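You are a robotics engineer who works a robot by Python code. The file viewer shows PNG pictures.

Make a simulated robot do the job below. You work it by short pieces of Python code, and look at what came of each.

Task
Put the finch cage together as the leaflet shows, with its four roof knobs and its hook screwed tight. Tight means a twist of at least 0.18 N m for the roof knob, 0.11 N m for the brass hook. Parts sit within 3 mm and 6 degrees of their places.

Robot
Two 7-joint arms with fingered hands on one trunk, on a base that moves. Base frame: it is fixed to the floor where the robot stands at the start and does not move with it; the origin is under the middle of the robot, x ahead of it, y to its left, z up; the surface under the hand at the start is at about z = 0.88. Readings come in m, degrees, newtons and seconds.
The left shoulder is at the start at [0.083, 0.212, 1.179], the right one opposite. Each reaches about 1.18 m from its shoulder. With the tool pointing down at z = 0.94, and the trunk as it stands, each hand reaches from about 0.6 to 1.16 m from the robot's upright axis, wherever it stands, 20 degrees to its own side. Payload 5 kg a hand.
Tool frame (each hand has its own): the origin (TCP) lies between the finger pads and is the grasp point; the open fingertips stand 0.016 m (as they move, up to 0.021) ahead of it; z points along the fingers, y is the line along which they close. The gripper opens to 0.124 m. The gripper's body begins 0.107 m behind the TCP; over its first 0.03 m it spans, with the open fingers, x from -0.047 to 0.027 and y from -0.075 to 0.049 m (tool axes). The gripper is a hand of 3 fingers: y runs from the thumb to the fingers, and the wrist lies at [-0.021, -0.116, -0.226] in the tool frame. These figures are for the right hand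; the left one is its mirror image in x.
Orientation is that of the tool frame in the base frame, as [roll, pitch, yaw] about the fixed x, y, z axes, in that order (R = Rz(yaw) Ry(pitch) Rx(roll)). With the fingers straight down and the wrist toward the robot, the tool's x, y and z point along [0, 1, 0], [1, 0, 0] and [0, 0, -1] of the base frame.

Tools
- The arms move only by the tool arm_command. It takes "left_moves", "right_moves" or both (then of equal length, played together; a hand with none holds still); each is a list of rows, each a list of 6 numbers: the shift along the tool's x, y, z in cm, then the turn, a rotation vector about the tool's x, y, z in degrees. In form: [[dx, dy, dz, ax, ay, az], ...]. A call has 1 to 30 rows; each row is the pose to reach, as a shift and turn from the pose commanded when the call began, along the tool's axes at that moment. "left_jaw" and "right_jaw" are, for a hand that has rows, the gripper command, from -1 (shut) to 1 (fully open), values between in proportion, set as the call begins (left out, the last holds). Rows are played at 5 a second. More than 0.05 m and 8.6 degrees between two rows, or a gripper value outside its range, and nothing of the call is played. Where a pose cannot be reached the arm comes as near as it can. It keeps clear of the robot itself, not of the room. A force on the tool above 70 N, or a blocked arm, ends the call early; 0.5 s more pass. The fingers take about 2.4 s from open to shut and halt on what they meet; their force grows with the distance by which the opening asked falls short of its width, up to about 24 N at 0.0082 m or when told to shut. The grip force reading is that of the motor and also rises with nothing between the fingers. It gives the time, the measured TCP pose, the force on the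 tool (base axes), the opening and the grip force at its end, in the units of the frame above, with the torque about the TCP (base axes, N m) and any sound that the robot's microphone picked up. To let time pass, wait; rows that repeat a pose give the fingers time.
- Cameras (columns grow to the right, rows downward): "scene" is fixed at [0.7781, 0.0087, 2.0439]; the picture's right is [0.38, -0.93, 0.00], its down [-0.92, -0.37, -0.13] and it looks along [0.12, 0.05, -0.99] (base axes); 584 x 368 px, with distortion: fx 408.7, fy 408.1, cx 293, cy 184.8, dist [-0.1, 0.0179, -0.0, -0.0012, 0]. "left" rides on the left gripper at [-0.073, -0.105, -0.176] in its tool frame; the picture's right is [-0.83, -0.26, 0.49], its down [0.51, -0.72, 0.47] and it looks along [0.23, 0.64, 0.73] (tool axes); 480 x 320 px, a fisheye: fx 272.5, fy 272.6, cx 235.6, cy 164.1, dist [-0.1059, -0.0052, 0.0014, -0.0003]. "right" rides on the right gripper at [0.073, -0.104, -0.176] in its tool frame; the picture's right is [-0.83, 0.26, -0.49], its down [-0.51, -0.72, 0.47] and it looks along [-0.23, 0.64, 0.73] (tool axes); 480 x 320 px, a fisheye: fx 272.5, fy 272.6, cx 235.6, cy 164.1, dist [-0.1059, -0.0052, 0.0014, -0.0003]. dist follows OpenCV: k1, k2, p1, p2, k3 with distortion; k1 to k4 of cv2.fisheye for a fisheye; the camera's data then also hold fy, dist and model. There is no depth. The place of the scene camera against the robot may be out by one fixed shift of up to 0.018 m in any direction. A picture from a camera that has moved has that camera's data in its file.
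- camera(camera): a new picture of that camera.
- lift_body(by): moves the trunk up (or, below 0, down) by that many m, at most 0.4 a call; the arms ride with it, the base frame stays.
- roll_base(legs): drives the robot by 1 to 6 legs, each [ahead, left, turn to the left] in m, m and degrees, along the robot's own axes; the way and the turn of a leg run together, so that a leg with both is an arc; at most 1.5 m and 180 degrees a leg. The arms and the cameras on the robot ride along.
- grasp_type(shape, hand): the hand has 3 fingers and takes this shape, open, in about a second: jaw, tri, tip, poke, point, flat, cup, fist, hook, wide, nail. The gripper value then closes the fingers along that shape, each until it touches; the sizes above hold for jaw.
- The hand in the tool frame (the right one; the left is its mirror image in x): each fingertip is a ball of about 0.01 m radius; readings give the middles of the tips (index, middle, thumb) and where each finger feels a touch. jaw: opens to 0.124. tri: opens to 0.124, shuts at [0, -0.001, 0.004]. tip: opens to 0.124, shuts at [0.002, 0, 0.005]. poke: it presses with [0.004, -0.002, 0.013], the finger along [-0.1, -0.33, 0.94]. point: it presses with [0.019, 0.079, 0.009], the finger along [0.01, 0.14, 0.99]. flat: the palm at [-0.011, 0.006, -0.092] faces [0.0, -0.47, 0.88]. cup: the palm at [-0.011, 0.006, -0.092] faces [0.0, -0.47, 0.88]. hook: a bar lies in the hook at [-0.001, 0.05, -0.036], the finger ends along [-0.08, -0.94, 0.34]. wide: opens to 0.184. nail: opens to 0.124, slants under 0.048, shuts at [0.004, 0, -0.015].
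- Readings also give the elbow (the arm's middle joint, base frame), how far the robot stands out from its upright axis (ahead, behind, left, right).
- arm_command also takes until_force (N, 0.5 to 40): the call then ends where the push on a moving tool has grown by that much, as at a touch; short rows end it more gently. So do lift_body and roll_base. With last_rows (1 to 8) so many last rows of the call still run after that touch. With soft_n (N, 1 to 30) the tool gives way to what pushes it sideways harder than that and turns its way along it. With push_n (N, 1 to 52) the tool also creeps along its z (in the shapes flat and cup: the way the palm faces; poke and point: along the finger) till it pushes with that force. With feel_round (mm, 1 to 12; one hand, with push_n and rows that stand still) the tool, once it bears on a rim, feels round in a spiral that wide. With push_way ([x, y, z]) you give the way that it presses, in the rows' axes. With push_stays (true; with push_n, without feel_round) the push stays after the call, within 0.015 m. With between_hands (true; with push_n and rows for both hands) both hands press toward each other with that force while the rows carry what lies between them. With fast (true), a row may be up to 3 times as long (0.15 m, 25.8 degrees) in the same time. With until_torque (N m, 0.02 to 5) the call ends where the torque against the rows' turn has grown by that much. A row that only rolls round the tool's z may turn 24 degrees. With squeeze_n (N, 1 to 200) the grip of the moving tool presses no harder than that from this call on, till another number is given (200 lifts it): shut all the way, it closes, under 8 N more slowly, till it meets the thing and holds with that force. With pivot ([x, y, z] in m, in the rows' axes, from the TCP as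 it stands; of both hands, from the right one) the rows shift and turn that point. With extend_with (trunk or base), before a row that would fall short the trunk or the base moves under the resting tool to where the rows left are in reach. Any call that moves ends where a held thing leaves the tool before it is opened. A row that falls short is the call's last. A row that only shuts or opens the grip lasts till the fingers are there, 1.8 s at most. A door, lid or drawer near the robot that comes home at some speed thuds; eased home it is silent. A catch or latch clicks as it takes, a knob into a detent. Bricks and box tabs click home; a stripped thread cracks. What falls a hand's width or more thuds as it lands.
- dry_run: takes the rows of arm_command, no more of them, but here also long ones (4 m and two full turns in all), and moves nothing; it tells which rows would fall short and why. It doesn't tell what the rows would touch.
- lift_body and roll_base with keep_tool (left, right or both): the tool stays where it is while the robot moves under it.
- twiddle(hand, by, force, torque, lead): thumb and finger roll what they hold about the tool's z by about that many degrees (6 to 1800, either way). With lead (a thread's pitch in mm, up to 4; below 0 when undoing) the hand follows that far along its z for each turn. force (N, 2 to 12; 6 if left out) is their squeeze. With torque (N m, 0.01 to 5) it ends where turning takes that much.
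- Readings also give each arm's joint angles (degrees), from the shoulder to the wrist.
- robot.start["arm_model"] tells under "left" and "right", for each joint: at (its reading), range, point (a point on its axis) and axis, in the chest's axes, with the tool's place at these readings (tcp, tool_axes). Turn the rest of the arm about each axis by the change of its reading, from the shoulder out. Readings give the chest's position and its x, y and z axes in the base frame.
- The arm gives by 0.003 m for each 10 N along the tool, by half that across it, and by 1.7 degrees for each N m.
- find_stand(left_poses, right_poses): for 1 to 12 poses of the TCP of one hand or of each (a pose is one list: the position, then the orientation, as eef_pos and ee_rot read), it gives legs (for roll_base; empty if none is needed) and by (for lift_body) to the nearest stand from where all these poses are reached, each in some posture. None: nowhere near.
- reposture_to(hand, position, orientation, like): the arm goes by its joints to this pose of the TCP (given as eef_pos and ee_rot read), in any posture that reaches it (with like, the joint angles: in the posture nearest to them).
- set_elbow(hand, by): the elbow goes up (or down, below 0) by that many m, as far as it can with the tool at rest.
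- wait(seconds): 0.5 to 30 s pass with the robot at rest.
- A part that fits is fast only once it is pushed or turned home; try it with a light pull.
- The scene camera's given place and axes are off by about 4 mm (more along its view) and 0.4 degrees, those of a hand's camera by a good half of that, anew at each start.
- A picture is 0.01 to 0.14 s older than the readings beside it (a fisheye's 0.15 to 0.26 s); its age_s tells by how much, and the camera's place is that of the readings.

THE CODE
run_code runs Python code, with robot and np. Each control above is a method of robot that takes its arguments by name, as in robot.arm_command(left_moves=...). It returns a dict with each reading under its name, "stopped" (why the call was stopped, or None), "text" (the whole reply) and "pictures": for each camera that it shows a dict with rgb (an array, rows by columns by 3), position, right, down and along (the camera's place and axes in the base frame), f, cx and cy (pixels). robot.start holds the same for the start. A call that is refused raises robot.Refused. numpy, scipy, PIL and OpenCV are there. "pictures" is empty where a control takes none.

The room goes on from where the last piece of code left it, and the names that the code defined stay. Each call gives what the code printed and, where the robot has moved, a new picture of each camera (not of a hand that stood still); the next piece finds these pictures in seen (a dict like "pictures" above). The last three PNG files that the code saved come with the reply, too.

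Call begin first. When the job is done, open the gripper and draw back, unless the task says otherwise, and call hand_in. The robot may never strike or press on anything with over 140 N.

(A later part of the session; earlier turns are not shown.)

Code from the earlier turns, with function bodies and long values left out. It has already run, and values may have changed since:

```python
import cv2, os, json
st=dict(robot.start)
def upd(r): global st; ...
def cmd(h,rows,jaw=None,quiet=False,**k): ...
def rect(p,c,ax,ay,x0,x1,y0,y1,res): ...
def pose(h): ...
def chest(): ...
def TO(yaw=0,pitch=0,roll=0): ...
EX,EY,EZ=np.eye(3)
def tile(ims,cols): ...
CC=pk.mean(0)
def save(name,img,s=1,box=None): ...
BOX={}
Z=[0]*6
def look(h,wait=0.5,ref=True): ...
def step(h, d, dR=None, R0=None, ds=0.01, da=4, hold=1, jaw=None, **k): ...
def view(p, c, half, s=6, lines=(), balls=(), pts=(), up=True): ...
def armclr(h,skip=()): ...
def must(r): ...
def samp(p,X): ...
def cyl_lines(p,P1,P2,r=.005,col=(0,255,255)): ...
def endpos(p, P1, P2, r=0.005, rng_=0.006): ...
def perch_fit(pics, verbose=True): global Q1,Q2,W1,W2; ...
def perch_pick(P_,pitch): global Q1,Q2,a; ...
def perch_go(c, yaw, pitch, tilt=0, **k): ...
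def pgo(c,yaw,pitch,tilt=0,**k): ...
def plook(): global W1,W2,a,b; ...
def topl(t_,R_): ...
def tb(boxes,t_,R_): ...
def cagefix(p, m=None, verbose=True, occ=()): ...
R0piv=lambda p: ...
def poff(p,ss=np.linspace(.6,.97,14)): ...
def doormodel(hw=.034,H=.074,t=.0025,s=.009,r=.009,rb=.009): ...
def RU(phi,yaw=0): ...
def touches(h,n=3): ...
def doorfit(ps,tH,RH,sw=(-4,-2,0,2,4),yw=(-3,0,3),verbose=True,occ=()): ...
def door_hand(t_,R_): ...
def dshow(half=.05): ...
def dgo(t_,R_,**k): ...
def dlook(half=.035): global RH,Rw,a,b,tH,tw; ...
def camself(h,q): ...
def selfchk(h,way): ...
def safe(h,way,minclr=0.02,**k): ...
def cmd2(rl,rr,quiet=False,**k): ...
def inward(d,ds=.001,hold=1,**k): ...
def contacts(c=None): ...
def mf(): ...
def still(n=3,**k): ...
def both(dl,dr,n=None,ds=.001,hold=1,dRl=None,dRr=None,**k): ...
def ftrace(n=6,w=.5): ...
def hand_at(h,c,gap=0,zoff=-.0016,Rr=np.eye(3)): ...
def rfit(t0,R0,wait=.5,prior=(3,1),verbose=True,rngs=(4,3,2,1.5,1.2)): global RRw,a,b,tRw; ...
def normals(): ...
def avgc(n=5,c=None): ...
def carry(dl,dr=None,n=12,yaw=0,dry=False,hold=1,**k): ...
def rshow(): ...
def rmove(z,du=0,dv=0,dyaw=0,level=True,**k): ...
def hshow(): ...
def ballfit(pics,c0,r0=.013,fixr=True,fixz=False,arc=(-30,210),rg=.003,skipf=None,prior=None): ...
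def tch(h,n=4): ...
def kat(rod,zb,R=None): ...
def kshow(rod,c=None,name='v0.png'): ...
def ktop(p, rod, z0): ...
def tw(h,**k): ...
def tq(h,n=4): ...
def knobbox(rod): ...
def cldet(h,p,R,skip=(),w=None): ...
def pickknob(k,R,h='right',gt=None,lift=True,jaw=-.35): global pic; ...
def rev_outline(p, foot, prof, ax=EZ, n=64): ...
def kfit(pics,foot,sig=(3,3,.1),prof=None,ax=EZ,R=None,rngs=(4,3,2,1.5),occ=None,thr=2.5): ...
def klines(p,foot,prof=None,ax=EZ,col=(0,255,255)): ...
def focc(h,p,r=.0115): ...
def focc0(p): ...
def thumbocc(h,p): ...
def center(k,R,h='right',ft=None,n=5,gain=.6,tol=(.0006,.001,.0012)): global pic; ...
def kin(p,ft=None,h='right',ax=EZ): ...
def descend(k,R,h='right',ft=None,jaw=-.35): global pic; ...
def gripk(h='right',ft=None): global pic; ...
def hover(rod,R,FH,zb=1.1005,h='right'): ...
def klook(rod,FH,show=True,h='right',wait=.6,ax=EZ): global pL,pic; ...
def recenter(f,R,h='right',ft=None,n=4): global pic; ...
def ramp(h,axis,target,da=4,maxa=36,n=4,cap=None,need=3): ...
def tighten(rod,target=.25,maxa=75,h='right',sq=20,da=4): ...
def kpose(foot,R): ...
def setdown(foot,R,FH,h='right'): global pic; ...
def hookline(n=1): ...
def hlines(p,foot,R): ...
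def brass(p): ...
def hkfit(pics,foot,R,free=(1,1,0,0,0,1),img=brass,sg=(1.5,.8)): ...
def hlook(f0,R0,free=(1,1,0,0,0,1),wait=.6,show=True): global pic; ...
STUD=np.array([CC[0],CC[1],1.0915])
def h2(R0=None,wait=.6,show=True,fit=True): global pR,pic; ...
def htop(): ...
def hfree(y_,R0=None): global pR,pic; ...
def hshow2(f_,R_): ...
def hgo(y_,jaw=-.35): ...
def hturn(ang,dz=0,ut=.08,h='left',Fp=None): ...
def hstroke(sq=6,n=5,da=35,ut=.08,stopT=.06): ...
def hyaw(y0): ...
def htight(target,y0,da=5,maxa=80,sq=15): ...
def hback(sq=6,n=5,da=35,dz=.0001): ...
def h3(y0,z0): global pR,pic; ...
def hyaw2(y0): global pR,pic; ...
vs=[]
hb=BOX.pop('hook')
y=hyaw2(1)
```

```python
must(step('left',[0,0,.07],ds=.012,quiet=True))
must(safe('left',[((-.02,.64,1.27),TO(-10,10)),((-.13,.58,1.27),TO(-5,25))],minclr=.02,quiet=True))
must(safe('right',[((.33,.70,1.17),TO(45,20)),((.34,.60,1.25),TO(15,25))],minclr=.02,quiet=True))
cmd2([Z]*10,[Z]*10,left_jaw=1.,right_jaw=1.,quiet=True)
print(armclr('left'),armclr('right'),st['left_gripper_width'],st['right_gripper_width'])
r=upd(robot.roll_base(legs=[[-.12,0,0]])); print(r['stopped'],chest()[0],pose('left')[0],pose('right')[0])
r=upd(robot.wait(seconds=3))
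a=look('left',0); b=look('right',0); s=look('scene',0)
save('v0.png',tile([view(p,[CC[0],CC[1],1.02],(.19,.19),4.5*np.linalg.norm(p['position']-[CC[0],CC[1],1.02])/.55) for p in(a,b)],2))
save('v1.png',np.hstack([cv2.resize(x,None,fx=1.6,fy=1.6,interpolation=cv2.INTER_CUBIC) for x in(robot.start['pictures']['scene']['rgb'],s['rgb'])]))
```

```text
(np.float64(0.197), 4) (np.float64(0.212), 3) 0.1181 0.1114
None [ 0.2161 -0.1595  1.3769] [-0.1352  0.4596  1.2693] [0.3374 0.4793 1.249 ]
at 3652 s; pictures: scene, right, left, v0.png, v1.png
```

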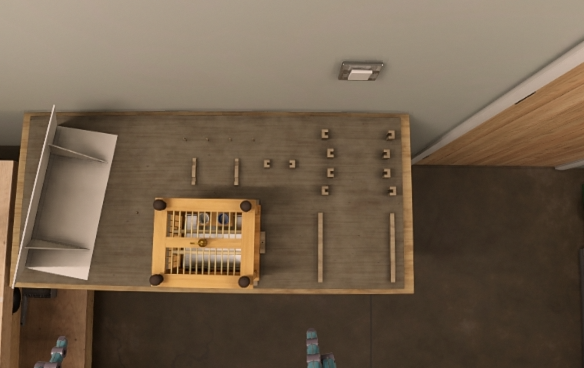

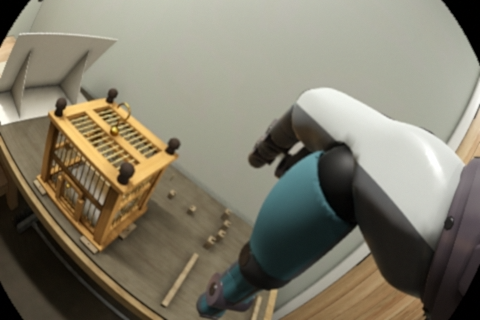

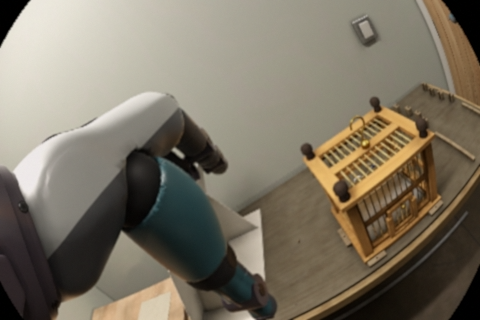

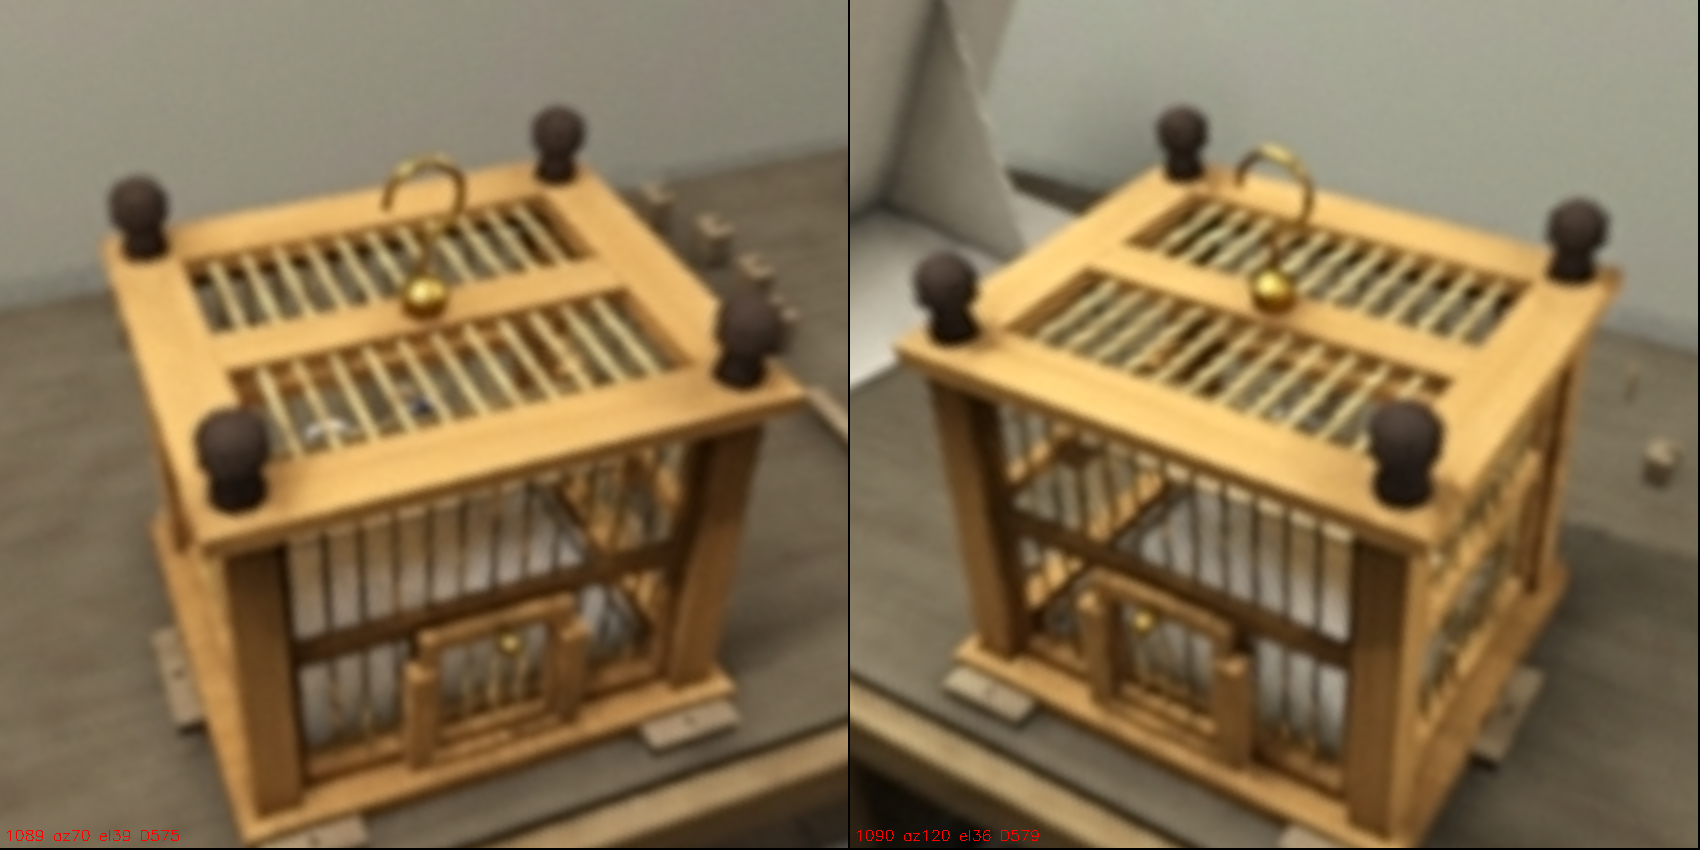

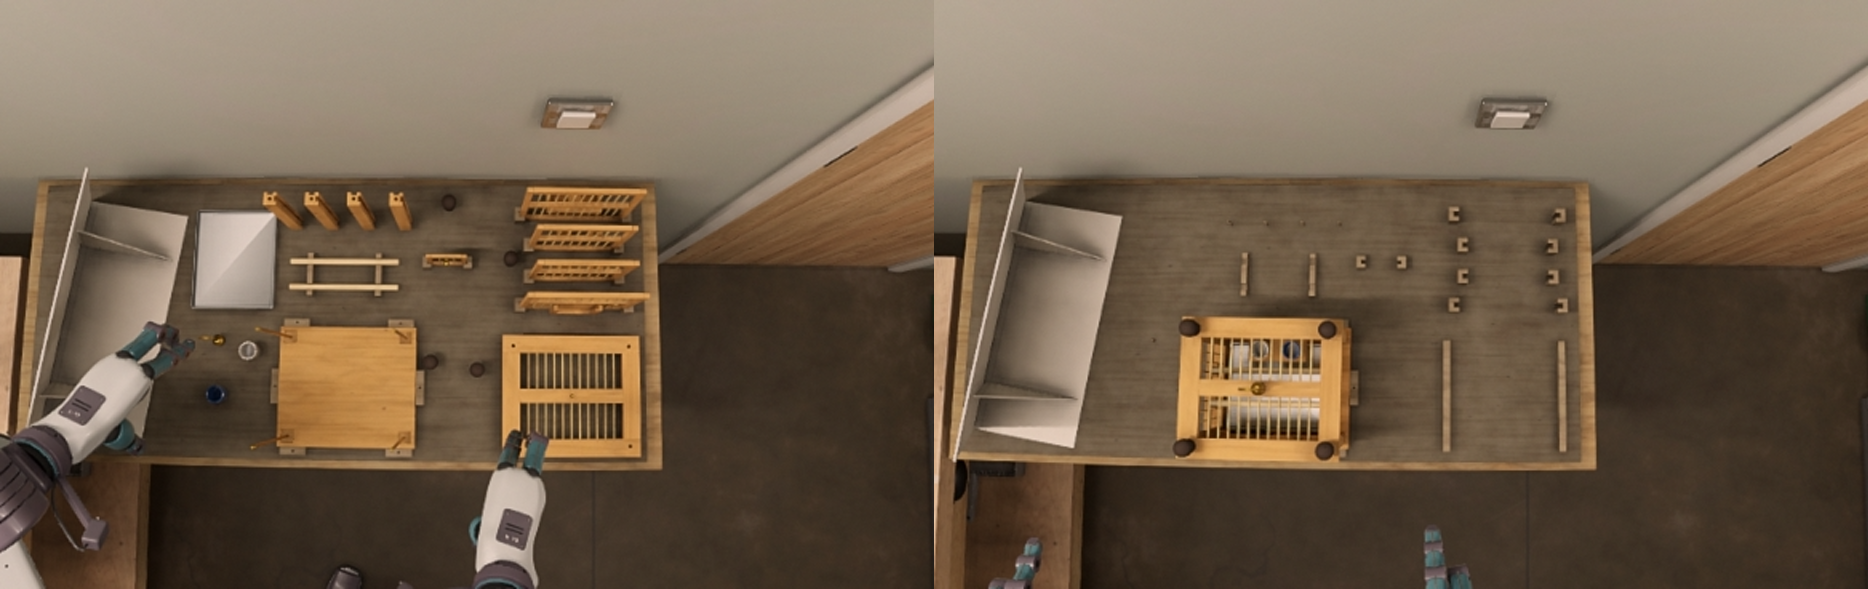

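Request:
hand_in()

```text
Handed in.
```

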